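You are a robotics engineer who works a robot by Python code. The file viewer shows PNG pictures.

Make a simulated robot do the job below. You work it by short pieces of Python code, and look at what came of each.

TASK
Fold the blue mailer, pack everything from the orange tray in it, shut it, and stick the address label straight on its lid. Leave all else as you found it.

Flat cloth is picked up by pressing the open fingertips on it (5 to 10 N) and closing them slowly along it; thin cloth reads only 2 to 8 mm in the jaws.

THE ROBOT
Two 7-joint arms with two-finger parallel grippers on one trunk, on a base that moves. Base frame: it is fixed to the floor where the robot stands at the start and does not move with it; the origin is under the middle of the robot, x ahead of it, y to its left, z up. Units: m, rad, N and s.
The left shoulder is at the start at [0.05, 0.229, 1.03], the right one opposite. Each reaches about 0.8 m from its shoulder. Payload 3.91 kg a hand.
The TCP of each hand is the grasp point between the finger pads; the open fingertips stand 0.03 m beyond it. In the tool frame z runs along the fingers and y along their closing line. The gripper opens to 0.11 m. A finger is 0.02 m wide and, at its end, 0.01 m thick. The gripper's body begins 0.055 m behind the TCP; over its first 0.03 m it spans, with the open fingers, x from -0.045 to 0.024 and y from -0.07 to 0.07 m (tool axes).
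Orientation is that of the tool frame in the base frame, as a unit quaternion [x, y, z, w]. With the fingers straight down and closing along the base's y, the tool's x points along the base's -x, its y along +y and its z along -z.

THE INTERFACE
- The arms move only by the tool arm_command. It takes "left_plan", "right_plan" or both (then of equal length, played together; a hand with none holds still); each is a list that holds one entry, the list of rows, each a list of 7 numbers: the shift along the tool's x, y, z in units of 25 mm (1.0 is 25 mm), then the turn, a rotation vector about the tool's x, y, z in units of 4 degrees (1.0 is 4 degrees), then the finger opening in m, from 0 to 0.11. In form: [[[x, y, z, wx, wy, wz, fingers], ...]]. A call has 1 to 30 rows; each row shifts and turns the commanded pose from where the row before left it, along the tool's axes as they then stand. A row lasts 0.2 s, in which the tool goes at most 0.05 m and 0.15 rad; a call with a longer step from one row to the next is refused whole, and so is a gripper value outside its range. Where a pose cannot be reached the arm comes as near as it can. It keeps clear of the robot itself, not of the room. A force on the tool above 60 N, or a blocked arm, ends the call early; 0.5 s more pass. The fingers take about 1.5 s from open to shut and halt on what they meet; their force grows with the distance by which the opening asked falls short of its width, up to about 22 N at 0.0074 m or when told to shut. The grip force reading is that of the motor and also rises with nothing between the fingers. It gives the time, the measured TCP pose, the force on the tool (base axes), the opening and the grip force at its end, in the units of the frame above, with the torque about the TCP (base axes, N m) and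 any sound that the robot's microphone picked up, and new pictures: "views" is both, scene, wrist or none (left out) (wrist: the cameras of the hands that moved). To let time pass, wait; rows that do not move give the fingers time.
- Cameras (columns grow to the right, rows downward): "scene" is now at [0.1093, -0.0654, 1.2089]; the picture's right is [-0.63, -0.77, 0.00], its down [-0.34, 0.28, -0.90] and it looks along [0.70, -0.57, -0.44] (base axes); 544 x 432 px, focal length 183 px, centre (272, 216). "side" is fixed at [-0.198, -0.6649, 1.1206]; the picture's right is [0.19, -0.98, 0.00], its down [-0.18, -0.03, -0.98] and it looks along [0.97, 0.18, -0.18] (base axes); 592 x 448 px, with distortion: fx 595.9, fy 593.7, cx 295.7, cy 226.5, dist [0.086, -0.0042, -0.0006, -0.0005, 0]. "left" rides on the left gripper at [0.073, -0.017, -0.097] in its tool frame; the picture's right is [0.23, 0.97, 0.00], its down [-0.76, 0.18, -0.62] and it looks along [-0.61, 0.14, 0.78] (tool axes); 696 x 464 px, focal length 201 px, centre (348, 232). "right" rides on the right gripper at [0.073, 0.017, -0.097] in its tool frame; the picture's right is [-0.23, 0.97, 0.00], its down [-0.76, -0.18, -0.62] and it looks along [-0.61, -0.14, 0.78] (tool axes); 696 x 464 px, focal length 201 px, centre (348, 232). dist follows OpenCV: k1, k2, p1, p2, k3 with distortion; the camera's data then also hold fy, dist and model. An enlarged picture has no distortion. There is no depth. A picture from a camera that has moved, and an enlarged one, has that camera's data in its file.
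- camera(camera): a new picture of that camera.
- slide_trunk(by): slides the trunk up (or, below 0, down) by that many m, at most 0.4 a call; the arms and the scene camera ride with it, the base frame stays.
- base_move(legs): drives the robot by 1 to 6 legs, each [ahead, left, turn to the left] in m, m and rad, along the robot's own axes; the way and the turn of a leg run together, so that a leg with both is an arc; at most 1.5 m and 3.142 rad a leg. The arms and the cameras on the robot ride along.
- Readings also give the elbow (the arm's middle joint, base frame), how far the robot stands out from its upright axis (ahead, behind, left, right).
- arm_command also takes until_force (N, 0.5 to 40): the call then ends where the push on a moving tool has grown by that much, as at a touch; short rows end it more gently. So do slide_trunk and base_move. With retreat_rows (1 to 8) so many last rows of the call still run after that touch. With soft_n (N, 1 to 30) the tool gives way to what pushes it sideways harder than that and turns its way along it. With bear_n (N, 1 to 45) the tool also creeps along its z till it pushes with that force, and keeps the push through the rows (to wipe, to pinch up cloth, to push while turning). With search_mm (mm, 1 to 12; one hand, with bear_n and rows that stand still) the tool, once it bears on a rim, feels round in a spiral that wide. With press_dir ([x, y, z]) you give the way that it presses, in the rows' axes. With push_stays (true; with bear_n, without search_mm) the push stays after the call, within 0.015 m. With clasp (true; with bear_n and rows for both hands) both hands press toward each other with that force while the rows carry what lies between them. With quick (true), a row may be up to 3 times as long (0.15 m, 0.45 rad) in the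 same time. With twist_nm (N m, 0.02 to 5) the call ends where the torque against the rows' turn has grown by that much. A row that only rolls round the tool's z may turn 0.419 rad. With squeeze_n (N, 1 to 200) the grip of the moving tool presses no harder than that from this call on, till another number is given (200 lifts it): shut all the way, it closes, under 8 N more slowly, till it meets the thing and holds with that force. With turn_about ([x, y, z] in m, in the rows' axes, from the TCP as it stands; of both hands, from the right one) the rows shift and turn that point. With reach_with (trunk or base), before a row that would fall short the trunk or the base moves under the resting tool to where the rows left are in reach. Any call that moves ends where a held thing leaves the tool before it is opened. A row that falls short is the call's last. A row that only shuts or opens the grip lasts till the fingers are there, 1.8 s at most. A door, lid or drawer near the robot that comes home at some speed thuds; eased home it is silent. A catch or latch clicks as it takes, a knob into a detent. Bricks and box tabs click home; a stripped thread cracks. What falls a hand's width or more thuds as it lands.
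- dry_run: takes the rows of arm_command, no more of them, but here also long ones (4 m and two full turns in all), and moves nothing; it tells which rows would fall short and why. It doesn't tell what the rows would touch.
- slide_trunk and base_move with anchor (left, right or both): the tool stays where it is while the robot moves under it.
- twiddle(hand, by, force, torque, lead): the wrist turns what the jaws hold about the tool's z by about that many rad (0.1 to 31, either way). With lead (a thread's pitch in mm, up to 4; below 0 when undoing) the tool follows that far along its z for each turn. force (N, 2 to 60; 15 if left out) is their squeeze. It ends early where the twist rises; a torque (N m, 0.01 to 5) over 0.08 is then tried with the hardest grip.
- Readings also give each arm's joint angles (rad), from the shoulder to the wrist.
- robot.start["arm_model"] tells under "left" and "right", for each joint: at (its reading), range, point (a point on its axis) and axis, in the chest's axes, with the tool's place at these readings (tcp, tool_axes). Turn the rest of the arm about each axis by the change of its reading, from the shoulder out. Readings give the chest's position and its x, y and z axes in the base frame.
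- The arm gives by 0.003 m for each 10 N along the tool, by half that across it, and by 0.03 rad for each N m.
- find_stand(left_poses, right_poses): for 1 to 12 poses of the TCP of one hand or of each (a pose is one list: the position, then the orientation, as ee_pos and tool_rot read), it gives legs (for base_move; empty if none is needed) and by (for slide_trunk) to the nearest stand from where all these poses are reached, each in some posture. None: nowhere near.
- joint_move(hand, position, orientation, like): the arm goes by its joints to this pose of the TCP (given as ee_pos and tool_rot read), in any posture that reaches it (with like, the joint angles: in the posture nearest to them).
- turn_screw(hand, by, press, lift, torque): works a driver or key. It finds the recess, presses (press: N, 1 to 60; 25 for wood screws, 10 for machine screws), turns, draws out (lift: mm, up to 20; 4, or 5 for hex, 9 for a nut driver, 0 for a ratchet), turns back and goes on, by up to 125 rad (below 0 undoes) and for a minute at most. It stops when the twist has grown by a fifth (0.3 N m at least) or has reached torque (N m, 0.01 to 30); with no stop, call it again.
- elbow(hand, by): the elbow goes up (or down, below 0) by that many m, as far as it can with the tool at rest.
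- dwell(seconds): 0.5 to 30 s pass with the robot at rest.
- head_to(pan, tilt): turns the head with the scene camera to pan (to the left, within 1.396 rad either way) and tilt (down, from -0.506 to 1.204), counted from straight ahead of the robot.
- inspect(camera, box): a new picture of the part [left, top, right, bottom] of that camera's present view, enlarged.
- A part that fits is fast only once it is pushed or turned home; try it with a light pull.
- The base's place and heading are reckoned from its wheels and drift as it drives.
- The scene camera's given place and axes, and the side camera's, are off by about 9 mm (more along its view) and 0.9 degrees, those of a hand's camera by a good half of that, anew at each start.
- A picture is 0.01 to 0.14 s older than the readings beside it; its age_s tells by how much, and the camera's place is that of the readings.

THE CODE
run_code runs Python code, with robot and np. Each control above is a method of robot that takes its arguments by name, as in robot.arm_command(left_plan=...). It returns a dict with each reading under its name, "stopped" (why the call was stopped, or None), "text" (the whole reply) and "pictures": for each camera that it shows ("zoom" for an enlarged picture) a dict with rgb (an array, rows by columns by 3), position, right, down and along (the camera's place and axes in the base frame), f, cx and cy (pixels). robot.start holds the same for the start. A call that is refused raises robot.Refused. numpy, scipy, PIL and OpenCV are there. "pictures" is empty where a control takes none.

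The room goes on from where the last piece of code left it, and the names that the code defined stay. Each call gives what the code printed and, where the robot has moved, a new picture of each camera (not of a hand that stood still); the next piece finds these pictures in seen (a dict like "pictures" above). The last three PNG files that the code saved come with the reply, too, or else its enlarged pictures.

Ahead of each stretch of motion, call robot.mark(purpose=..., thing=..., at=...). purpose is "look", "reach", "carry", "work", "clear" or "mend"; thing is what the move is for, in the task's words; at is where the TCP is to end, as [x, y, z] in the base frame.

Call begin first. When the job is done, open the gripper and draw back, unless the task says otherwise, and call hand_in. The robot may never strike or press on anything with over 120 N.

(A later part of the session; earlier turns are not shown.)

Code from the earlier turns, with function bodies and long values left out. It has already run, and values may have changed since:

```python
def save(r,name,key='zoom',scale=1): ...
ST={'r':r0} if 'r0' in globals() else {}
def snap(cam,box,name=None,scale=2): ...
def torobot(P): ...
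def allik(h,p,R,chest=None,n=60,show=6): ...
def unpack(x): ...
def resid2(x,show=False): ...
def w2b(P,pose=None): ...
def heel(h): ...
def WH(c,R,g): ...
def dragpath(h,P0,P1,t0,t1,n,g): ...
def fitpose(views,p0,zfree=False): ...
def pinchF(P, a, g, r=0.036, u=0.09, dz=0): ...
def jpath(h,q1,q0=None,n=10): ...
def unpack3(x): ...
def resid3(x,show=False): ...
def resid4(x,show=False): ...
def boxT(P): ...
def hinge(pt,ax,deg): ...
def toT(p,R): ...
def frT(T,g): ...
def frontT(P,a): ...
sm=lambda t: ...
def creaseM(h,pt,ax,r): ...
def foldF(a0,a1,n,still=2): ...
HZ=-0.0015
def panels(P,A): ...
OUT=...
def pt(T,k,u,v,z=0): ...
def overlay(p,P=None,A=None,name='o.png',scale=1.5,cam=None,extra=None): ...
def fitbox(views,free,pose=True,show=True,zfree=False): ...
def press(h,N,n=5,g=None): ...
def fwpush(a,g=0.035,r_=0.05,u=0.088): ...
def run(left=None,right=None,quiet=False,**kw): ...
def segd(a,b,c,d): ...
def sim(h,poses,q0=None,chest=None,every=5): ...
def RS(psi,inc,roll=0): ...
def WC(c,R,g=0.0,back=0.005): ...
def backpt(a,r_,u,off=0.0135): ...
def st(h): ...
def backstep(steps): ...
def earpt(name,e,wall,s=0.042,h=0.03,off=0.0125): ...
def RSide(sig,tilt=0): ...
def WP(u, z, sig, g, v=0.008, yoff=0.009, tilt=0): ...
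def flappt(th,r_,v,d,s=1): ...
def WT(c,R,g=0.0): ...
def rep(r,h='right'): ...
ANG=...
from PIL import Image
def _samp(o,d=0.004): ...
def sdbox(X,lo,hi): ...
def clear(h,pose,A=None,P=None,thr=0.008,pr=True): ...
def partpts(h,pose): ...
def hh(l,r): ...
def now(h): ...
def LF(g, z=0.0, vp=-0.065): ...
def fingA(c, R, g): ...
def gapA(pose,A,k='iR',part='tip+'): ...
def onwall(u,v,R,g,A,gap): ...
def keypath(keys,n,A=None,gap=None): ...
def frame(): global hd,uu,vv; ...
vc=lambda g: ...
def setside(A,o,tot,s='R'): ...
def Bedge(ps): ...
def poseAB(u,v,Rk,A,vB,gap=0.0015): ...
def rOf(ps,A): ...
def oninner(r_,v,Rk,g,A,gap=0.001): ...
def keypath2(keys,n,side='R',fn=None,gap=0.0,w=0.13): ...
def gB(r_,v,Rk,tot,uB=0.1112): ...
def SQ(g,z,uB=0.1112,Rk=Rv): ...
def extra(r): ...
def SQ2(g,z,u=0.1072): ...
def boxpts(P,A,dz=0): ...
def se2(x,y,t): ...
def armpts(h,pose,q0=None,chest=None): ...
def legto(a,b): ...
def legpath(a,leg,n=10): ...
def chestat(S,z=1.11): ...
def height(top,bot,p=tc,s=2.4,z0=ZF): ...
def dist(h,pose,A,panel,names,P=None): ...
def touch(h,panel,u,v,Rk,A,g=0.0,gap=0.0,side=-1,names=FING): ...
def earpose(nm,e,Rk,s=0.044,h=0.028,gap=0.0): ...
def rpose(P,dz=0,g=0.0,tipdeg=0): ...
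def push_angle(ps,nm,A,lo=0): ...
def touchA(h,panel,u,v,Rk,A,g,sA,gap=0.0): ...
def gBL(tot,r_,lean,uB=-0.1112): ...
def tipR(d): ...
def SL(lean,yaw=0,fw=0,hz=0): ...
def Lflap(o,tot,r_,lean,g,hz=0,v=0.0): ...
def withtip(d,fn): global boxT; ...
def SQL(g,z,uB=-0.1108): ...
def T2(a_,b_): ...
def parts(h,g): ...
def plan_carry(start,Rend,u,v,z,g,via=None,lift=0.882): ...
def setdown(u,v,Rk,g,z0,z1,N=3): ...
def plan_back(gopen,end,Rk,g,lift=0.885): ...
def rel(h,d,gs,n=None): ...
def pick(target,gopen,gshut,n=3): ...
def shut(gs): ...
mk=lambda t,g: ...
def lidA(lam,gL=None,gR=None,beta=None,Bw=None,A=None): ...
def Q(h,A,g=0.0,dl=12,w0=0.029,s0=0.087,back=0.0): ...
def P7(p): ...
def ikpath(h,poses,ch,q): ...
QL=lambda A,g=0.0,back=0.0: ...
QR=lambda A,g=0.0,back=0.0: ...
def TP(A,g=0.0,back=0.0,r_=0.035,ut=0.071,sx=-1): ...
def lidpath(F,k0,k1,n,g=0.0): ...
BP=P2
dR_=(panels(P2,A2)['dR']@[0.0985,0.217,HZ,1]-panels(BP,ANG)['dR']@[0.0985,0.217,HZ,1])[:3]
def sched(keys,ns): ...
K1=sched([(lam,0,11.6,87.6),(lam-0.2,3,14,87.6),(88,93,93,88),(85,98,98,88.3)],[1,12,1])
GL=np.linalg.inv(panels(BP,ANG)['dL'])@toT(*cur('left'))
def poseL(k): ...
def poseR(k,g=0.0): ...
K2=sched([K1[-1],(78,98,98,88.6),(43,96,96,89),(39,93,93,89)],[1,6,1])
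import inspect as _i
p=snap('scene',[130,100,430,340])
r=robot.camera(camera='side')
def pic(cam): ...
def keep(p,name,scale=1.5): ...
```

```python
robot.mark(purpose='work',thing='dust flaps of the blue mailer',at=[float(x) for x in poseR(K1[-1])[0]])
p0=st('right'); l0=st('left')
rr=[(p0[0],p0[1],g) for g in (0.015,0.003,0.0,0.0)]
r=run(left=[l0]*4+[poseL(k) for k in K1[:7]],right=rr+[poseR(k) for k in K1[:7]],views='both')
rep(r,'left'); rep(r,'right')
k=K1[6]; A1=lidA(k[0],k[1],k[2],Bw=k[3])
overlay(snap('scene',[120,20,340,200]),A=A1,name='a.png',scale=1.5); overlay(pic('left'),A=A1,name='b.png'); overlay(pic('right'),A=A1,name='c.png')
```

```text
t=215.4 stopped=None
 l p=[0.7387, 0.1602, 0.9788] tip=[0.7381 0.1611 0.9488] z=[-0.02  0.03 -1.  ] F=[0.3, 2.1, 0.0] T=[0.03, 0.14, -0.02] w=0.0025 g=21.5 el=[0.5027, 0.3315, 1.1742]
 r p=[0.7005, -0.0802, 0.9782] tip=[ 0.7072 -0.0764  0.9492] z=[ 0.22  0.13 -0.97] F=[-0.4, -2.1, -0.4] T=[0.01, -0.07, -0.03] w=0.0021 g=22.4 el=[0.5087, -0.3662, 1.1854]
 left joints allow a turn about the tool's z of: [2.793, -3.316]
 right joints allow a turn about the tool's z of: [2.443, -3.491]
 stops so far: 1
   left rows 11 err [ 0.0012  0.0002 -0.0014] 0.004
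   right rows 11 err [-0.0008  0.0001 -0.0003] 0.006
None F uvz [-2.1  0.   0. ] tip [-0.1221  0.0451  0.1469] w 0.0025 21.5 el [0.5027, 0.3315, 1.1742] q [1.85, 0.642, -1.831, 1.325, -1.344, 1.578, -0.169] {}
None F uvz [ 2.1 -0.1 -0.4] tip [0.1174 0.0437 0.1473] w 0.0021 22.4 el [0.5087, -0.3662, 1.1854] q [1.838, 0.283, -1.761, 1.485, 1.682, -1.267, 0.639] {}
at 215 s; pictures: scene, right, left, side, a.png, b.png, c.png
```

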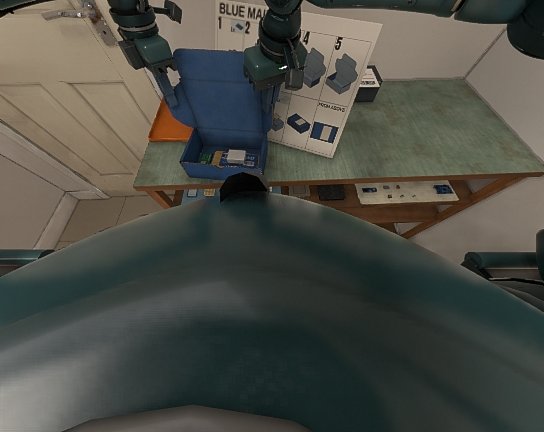

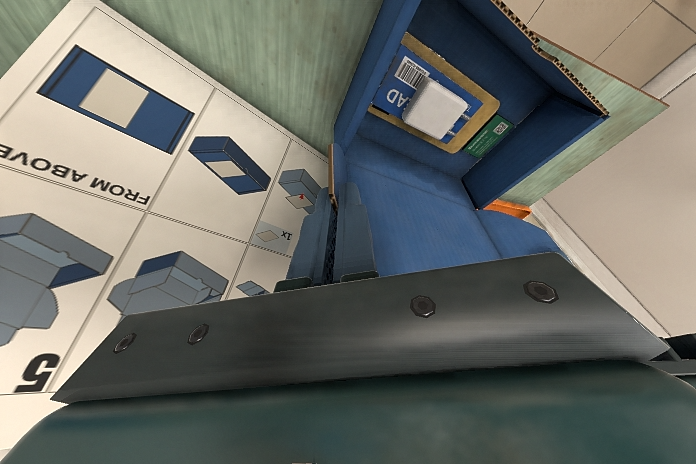

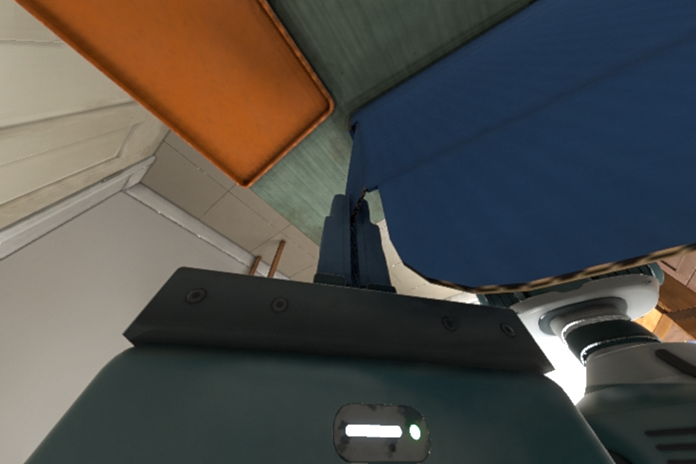

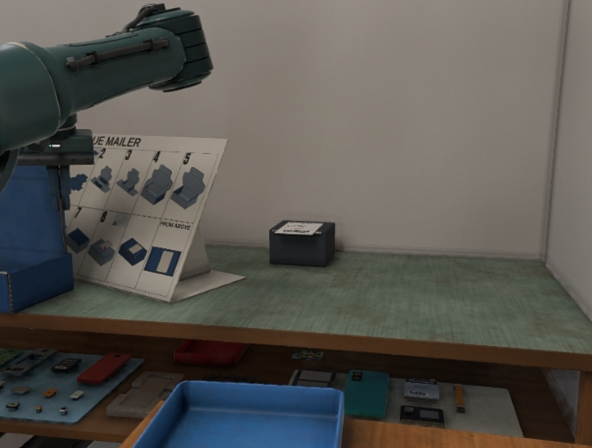

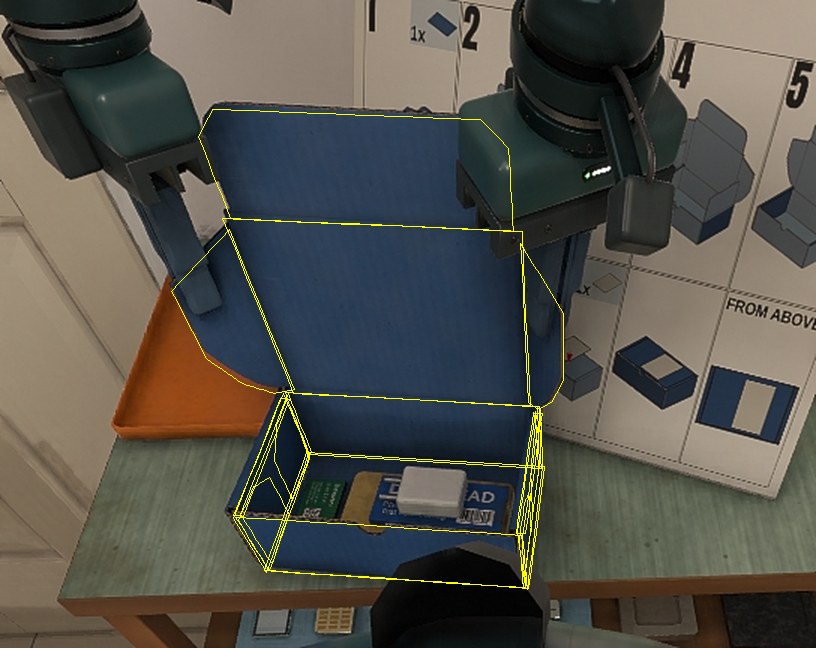

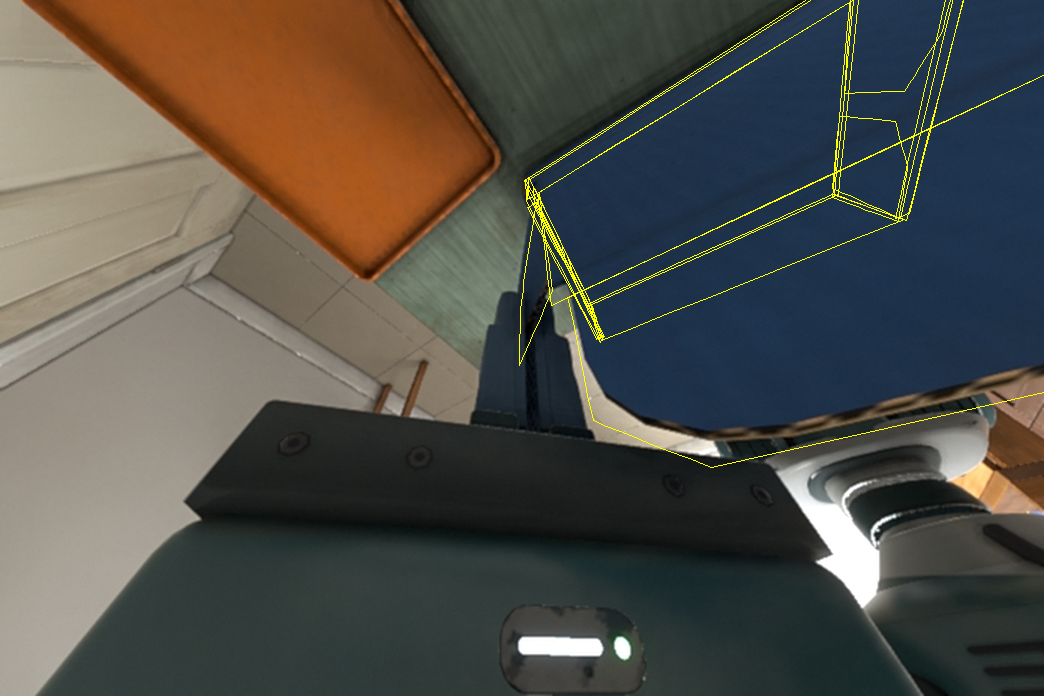

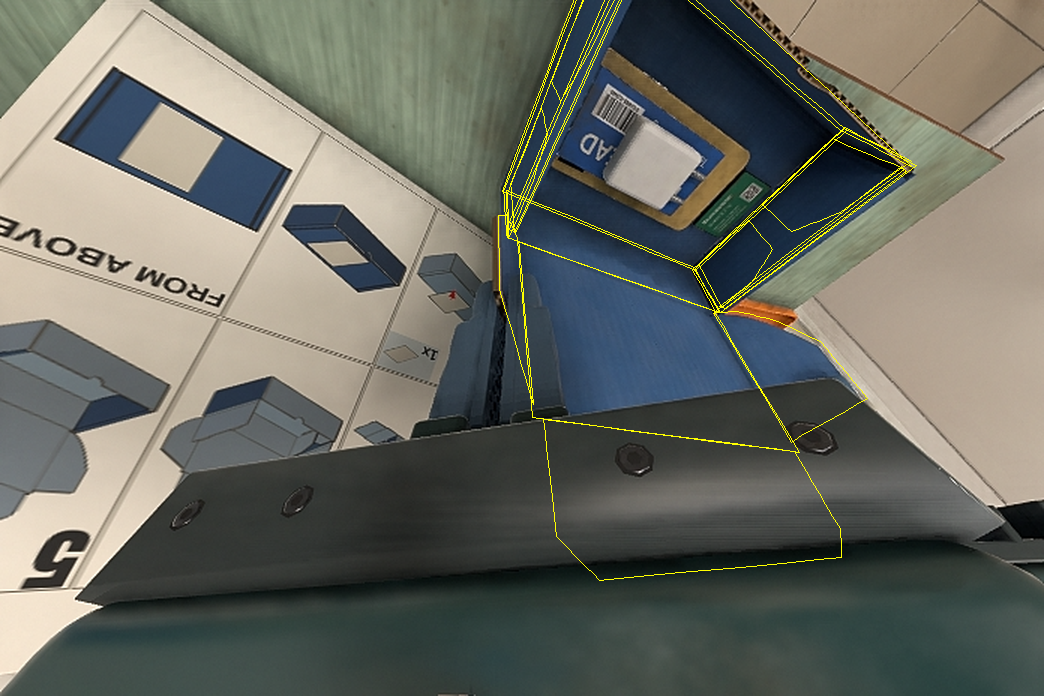

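```python
KK=K1[7:]+K2[:2]
robot.mark(purpose='work',thing='dust flaps and lid of the blue mailer',at=[float(x) for x in poseR(KK[-1])[0]])
r=run(left=[poseL(k) for k in KK],right=[poseR(k) for k in KK],quiet=True)
rep(r,'left'); rep(r,'right')
k=KK[-1]; A1=lidA(k[0],k[1],k[2],Bw=k[3])
overlay(snap('scene',[120,20,340,200]),A=A1,name='a.png',scale=1.5); overlay(pic('left'),A=A1,name='b.png'); overlay(pic('right'),A=A1,name='c.png')
```

```text
None F uvz [ 2.4 -1.1  1. ] tip [-0.0934  0.0114  0.1338] w 0.0025 21.9 el [0.4599, 0.3832, 1.1796] q [1.936, 0.843, -1.918, 1.84, -1.58, 1.265, 1.033] {}
None F uvz [-2.5  0.4  0.7] tip [0.0924 0.011  0.134 ] w 0.0021 22.1 el [0.5083, -0.3014, 1.2213] q [1.97, 0.079, -1.941, 1.721, 1.347, -1.3, 1.902] {}
at 218 s; pictures: scene, right, left, side, a.png, b.png, c.png
```

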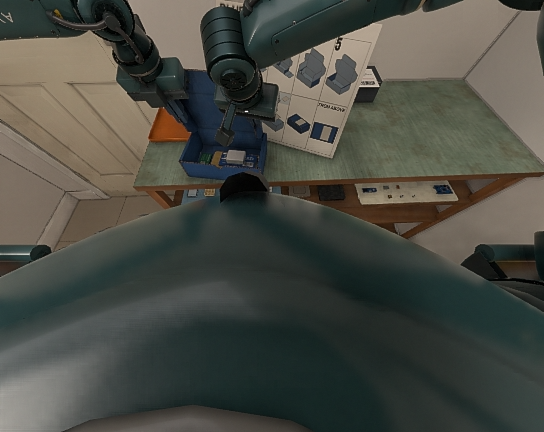

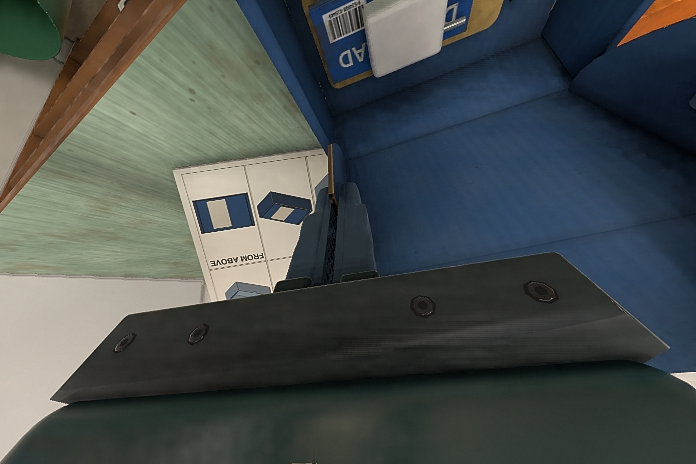

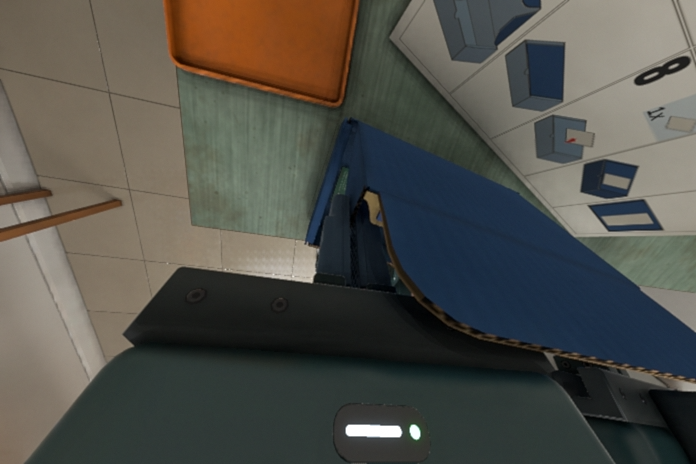

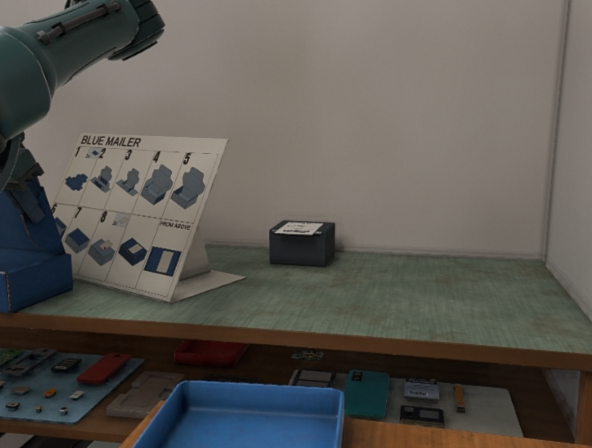

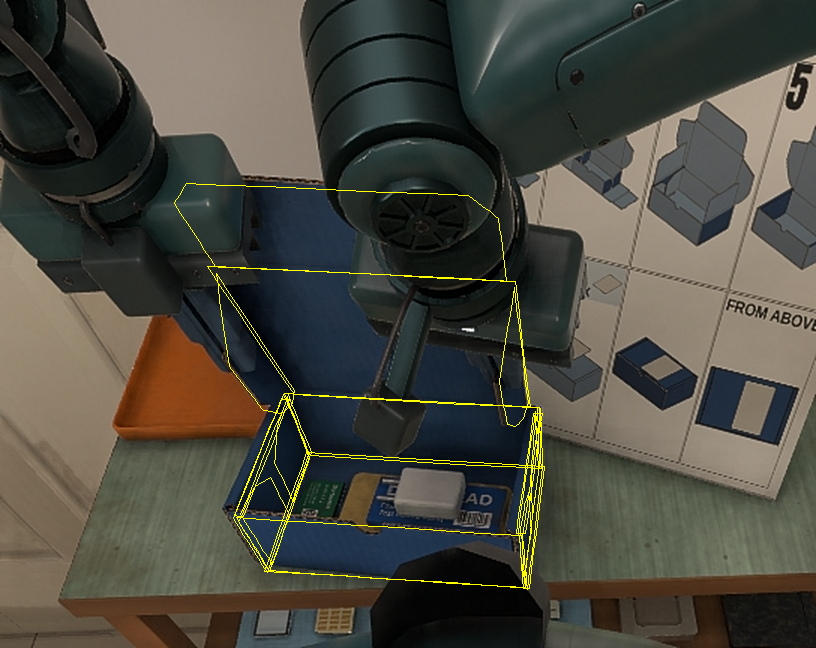

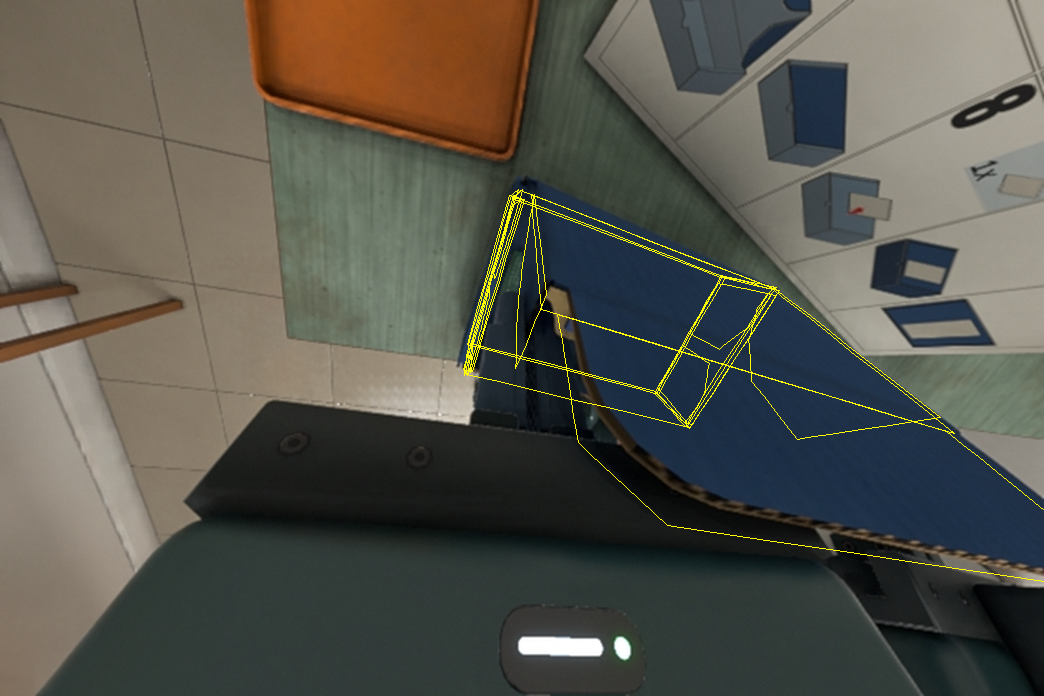

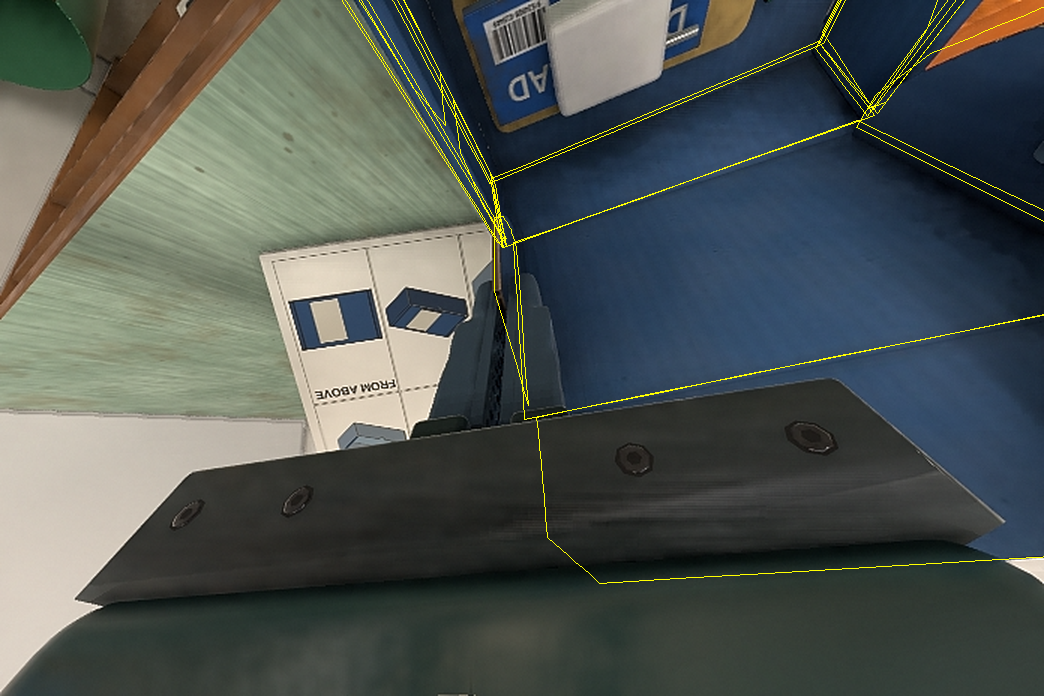

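```python
a=snap('right',[250,60,400,220]); keep(a,'a.png',1.5)
b=snap('right',[520,0,696,140]); keep(b,'b.png',1.5)
c=snap('scene',[170,100,290,190]); keep(c,'c.png',2)
```

```text
at 218 s; pictures: a.png, b.png, c.png
```

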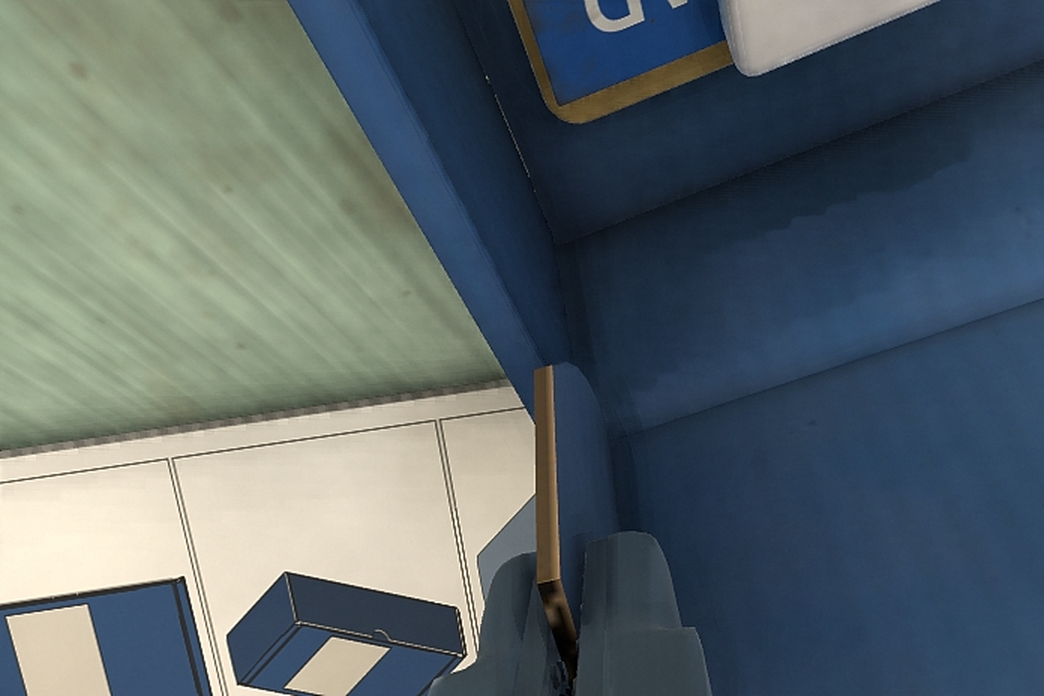

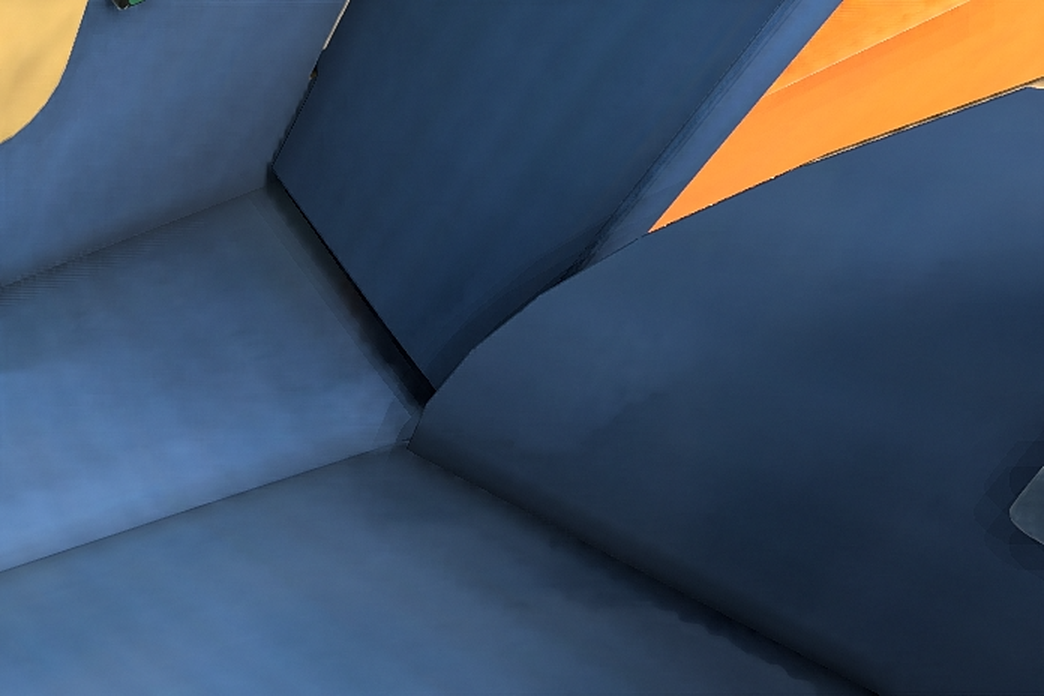

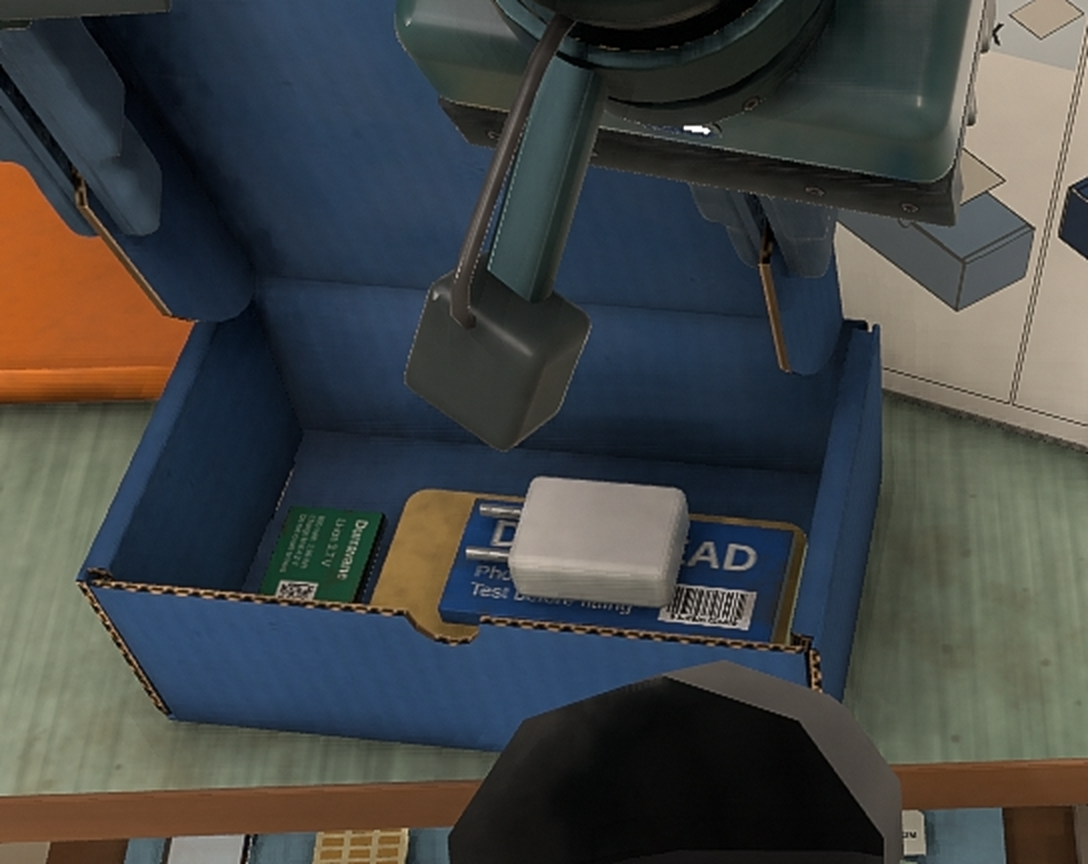

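```python
KK=K2[2:]
robot.mark(purpose='work',thing='lid of the blue mailer',at=[float(x) for x in poseR(KK[-1])[0]])
r=run(left=[poseL(k) for k in KK],right=[poseR(k) for k in KK],quiet=True)
rep(r,'left'); rep(r,'right')
k=KK[-1]; A1=lidA(k[0],k[1],k[2],Bw=k[3])
sc1=snap('scene',[140,50,320,200]); overlay(sc1,A=A1,name='a.png',scale=1.5); lf1=pic('left'); overlay(lf1,A=A1,name='b.png'); rt1=pic('right'); overlay(rt1,A=A1,name='c.png')
```

```text
None F uvz [-0.4 -2.3 -0.6] tip [-0.0952 -0.0192  0.0881] w 0.0025 22.1 el [0.4109, 0.4311, 1.1247] q [1.763, 1.093, -2.084, 2.344, -2.674, 1.08, 1.602] {}
None F uvz [1.1 2.6 3.8] tip [ 0.0944 -0.0191  0.092 ] w 0.0021 21.9 el [0.5182, -0.2363, 1.1777] q [1.841, -0.148, -2.194, 1.965, 0.681, -1.674, 2.47] {}
at 219 s; pictures: scene, right, left, side, a.png, b.png, c.png
```

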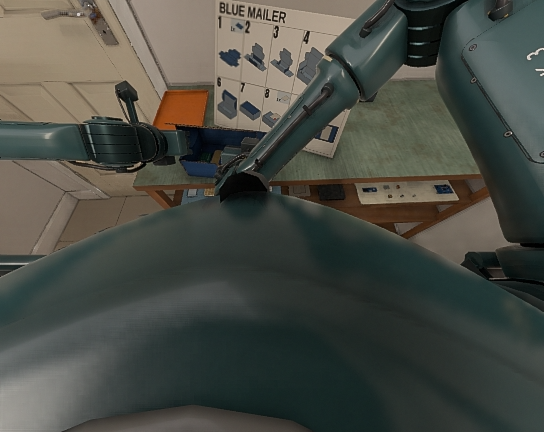

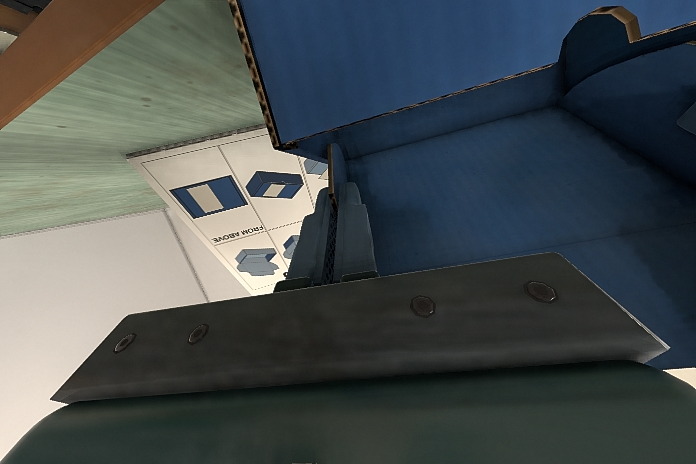

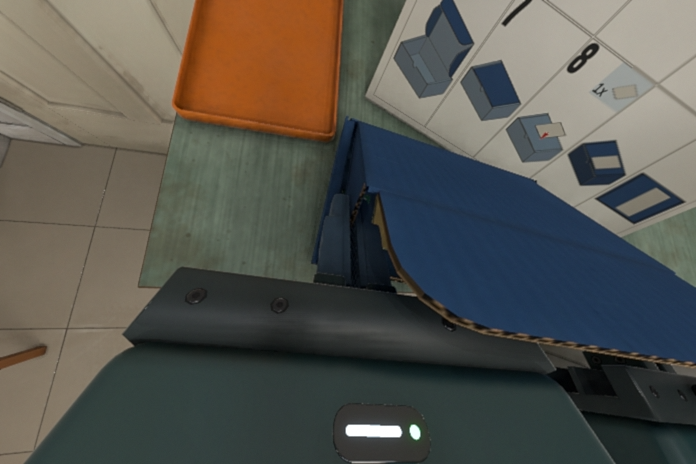

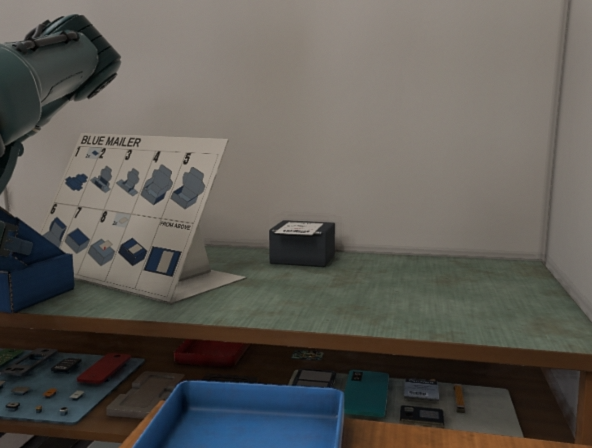

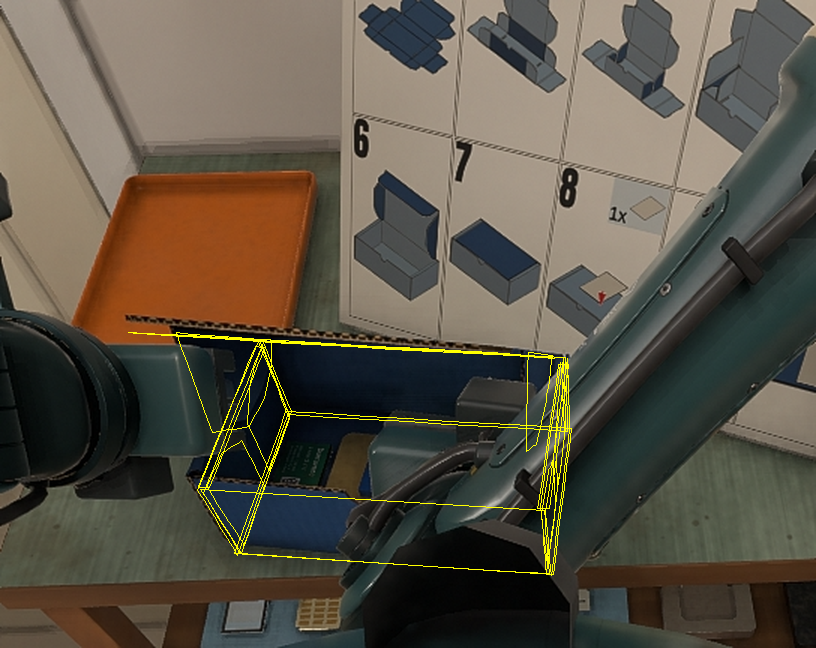

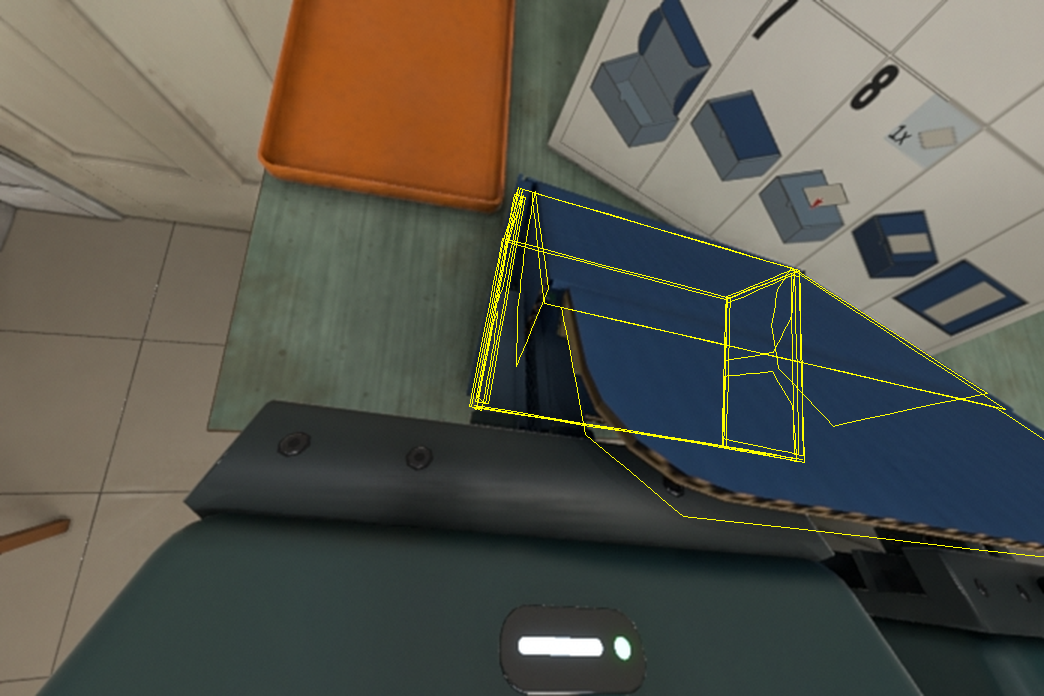

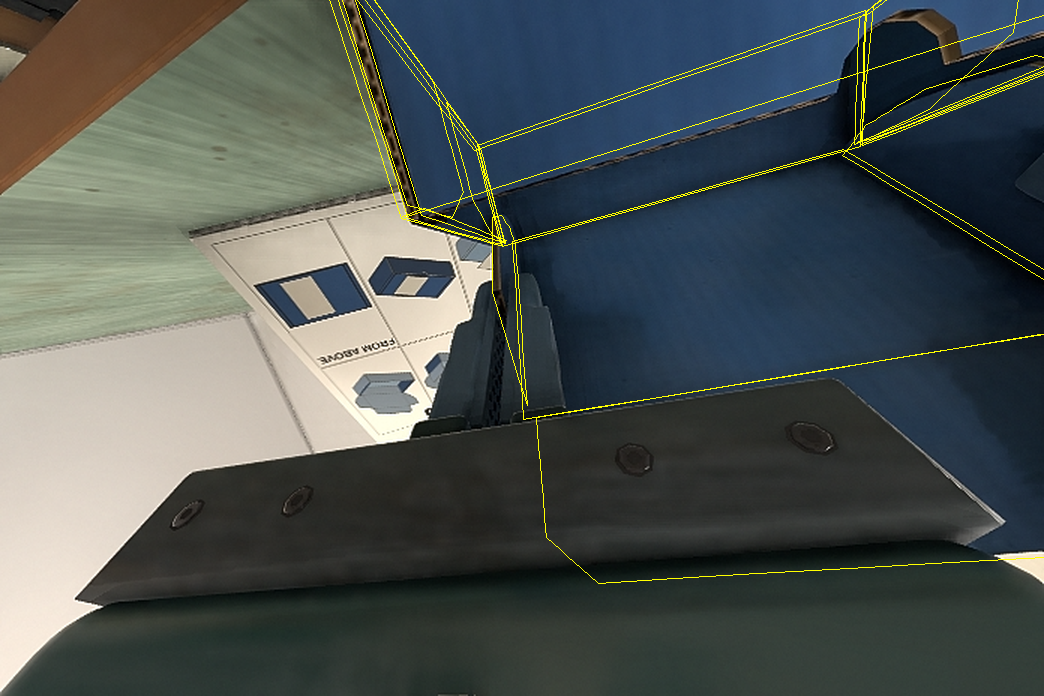

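```python
sc2=snap('scene',[165,110,285,190]); keep(sc2,'a.png',2)
rt2=snap('right',[200,0,696,260]); keep(rt2,'b.png',2)
lf2=snap('left',[290,90,600,330]); keep(lf2,'c.png',2)
print(sc2['rgb'].shape,rt2['rgb'].shape,lf2['rgb'].shape)
```

```text
(432, 544, 3) (464, 696, 3) (464, 696, 3)
at 219 s; pictures: a.png, b.png, c.png
```

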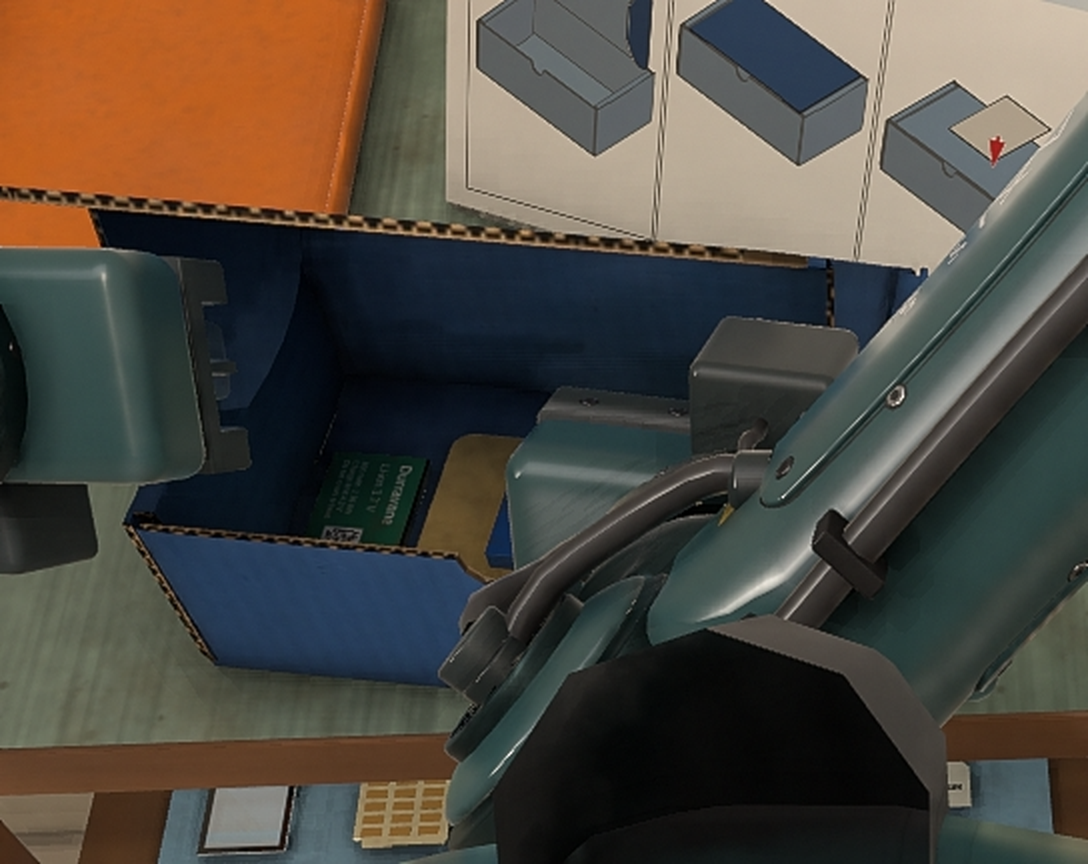

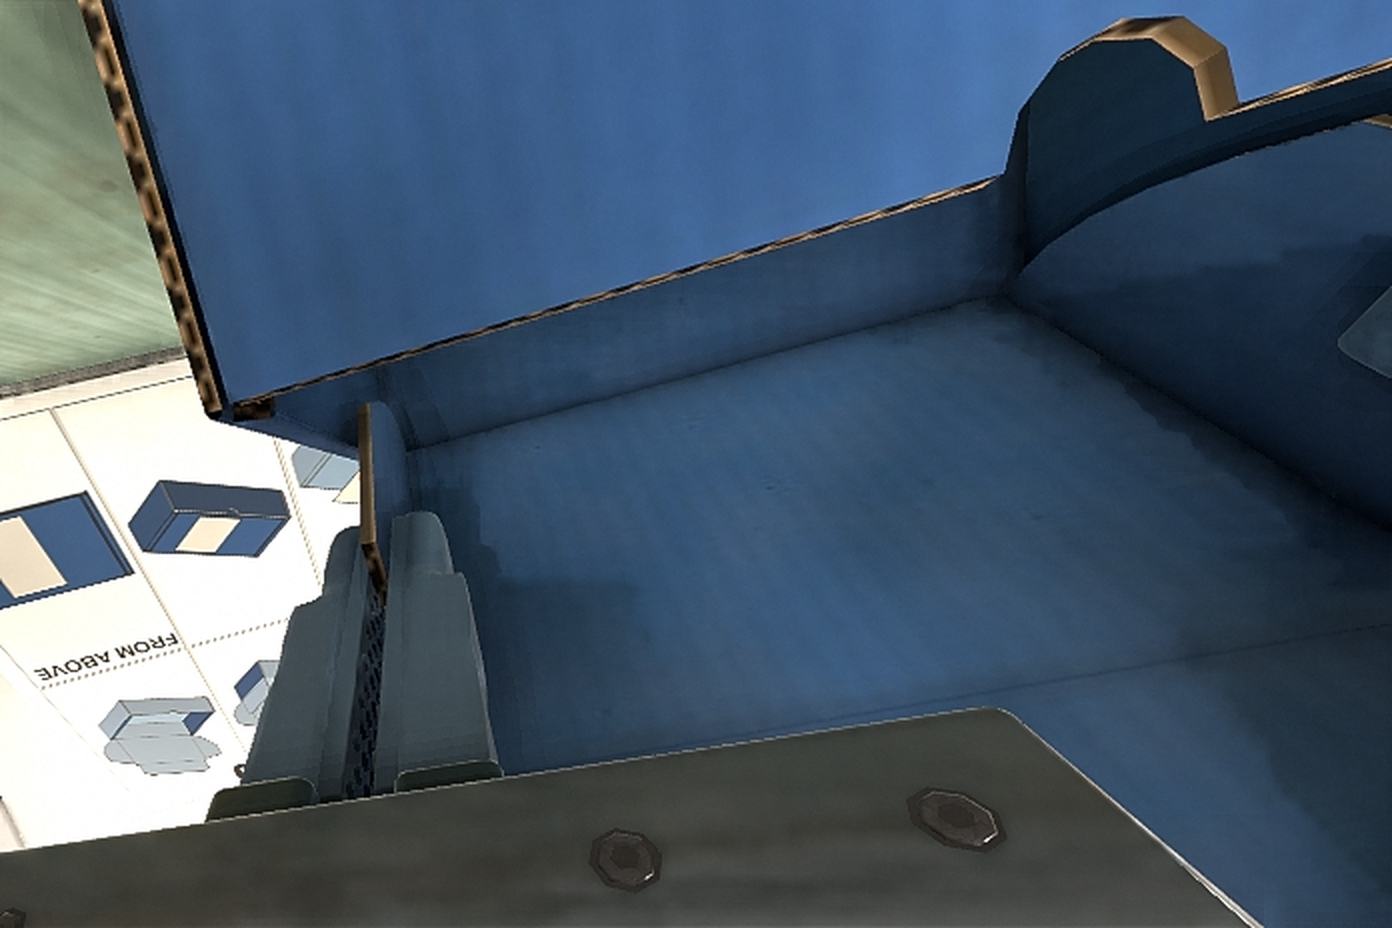

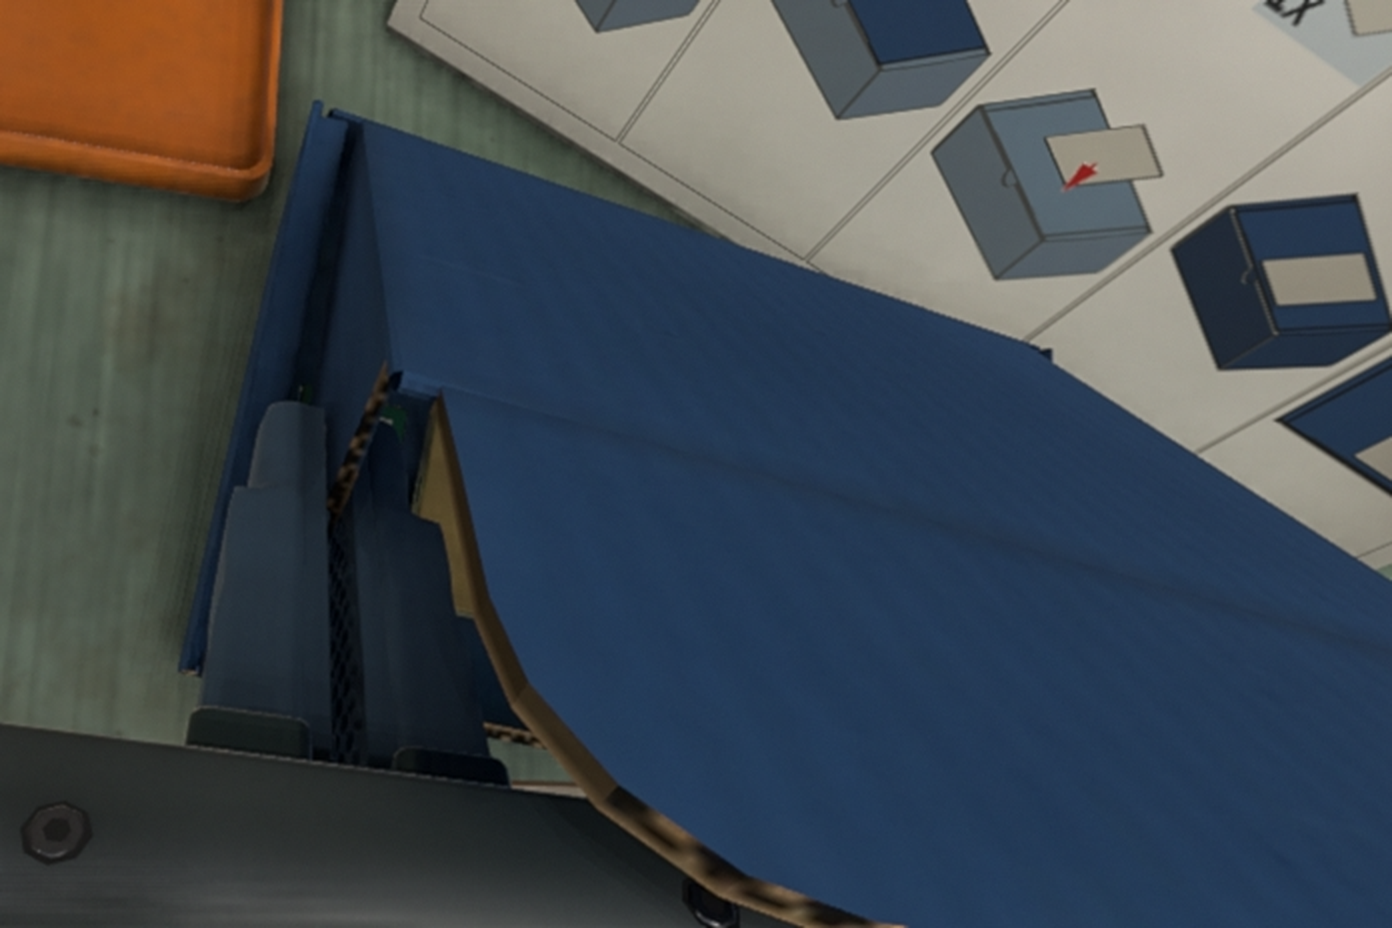

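```python
ANG=dict(A1); print(HZ)
vr=(rt2,2,[(('F',0.106,-0.13),(232,404)),(('F',0.012,-0.13),(1005,176)),(('F',-0.012,-0.13),(1222,112)),(('L',0.0975,0.132),(408,450)),(('L',-0.0975,0.132),(1005,293))])
vl=(lf2,2,[(('oL',-0.1715,0.068),(317,101)),(('oR',0.1715,0.068),(1051,350)),(('oL',-0.1715,-0.068),(180,670)),(('T',-0.093,0.261),(437,396))])
vs=(sc2,2,[(('F',-0.106,-0.13),(131,524)),(('base',-0.106,-0.068),(214,662)),(('oR',0.1715,0.068),(925,270))])
print(BP)
for v in ([vr],[vl],[vs],[vr,vl],[vr,vl,vs]):
    P,A=fitbox(v,['L'] if vl in v else [],zfree=True) if False else fitbox(v,['L'] if any(x is vl for x in v) else [],zfree=True)
print(ANG['L'])
```

```text
-0.0015
[ 0.6783  0.0455 -0.1234]
pose [ 0.6827  0.049  -0.1494] -8.6 dz 0.0017 {} res mm [ 1.8  0.2 -4.6  1.2  1.  -0.8 -0.3  1.7 -0.3 -1. ]
pose [ 0.6802  0.048  -0.1631] -9.3 dz 0.0043 {'L': np.float64(52.8)} res mm [ 0.3  0.   0.1 -0.   0.7  0.5 -4.1 -0.5]
pose [ 0.6768  0.0469 -0.1692] -9.7 dz 0.0074 {} res mm [-0.  -0.3  0.1  0.3 -0.   0. ]
pose [ 0.6808  0.0482 -0.158 ] -9.0 dz 0.0025 {'L': np.float64(52.5)} res mm [ 0.4  0.8 -2.6  1.2  4.1 -0.9 -2.1  2.8 -1.8  0.6 -0.9  1.3 -3.5 -0.6  0.7  0.6 -4.6 -0.4]
pose [ 0.6808  0.0487 -0.1619] -9.3 dz 0.003 {'L': np.float64(52.8)} res mm [ 1.1  1.1 -1.1  1.7  5.8 -0.3 -1.8  3.3 -1.9  1.6 -0.9  0.5 -2.9 -0.3  0.   0.1 -5.2 -0.4  1.3  0.7  1.1  0.8 -2.4  0.7]
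52.0
at 219 s; pictures: none, as the robot has not moved
```

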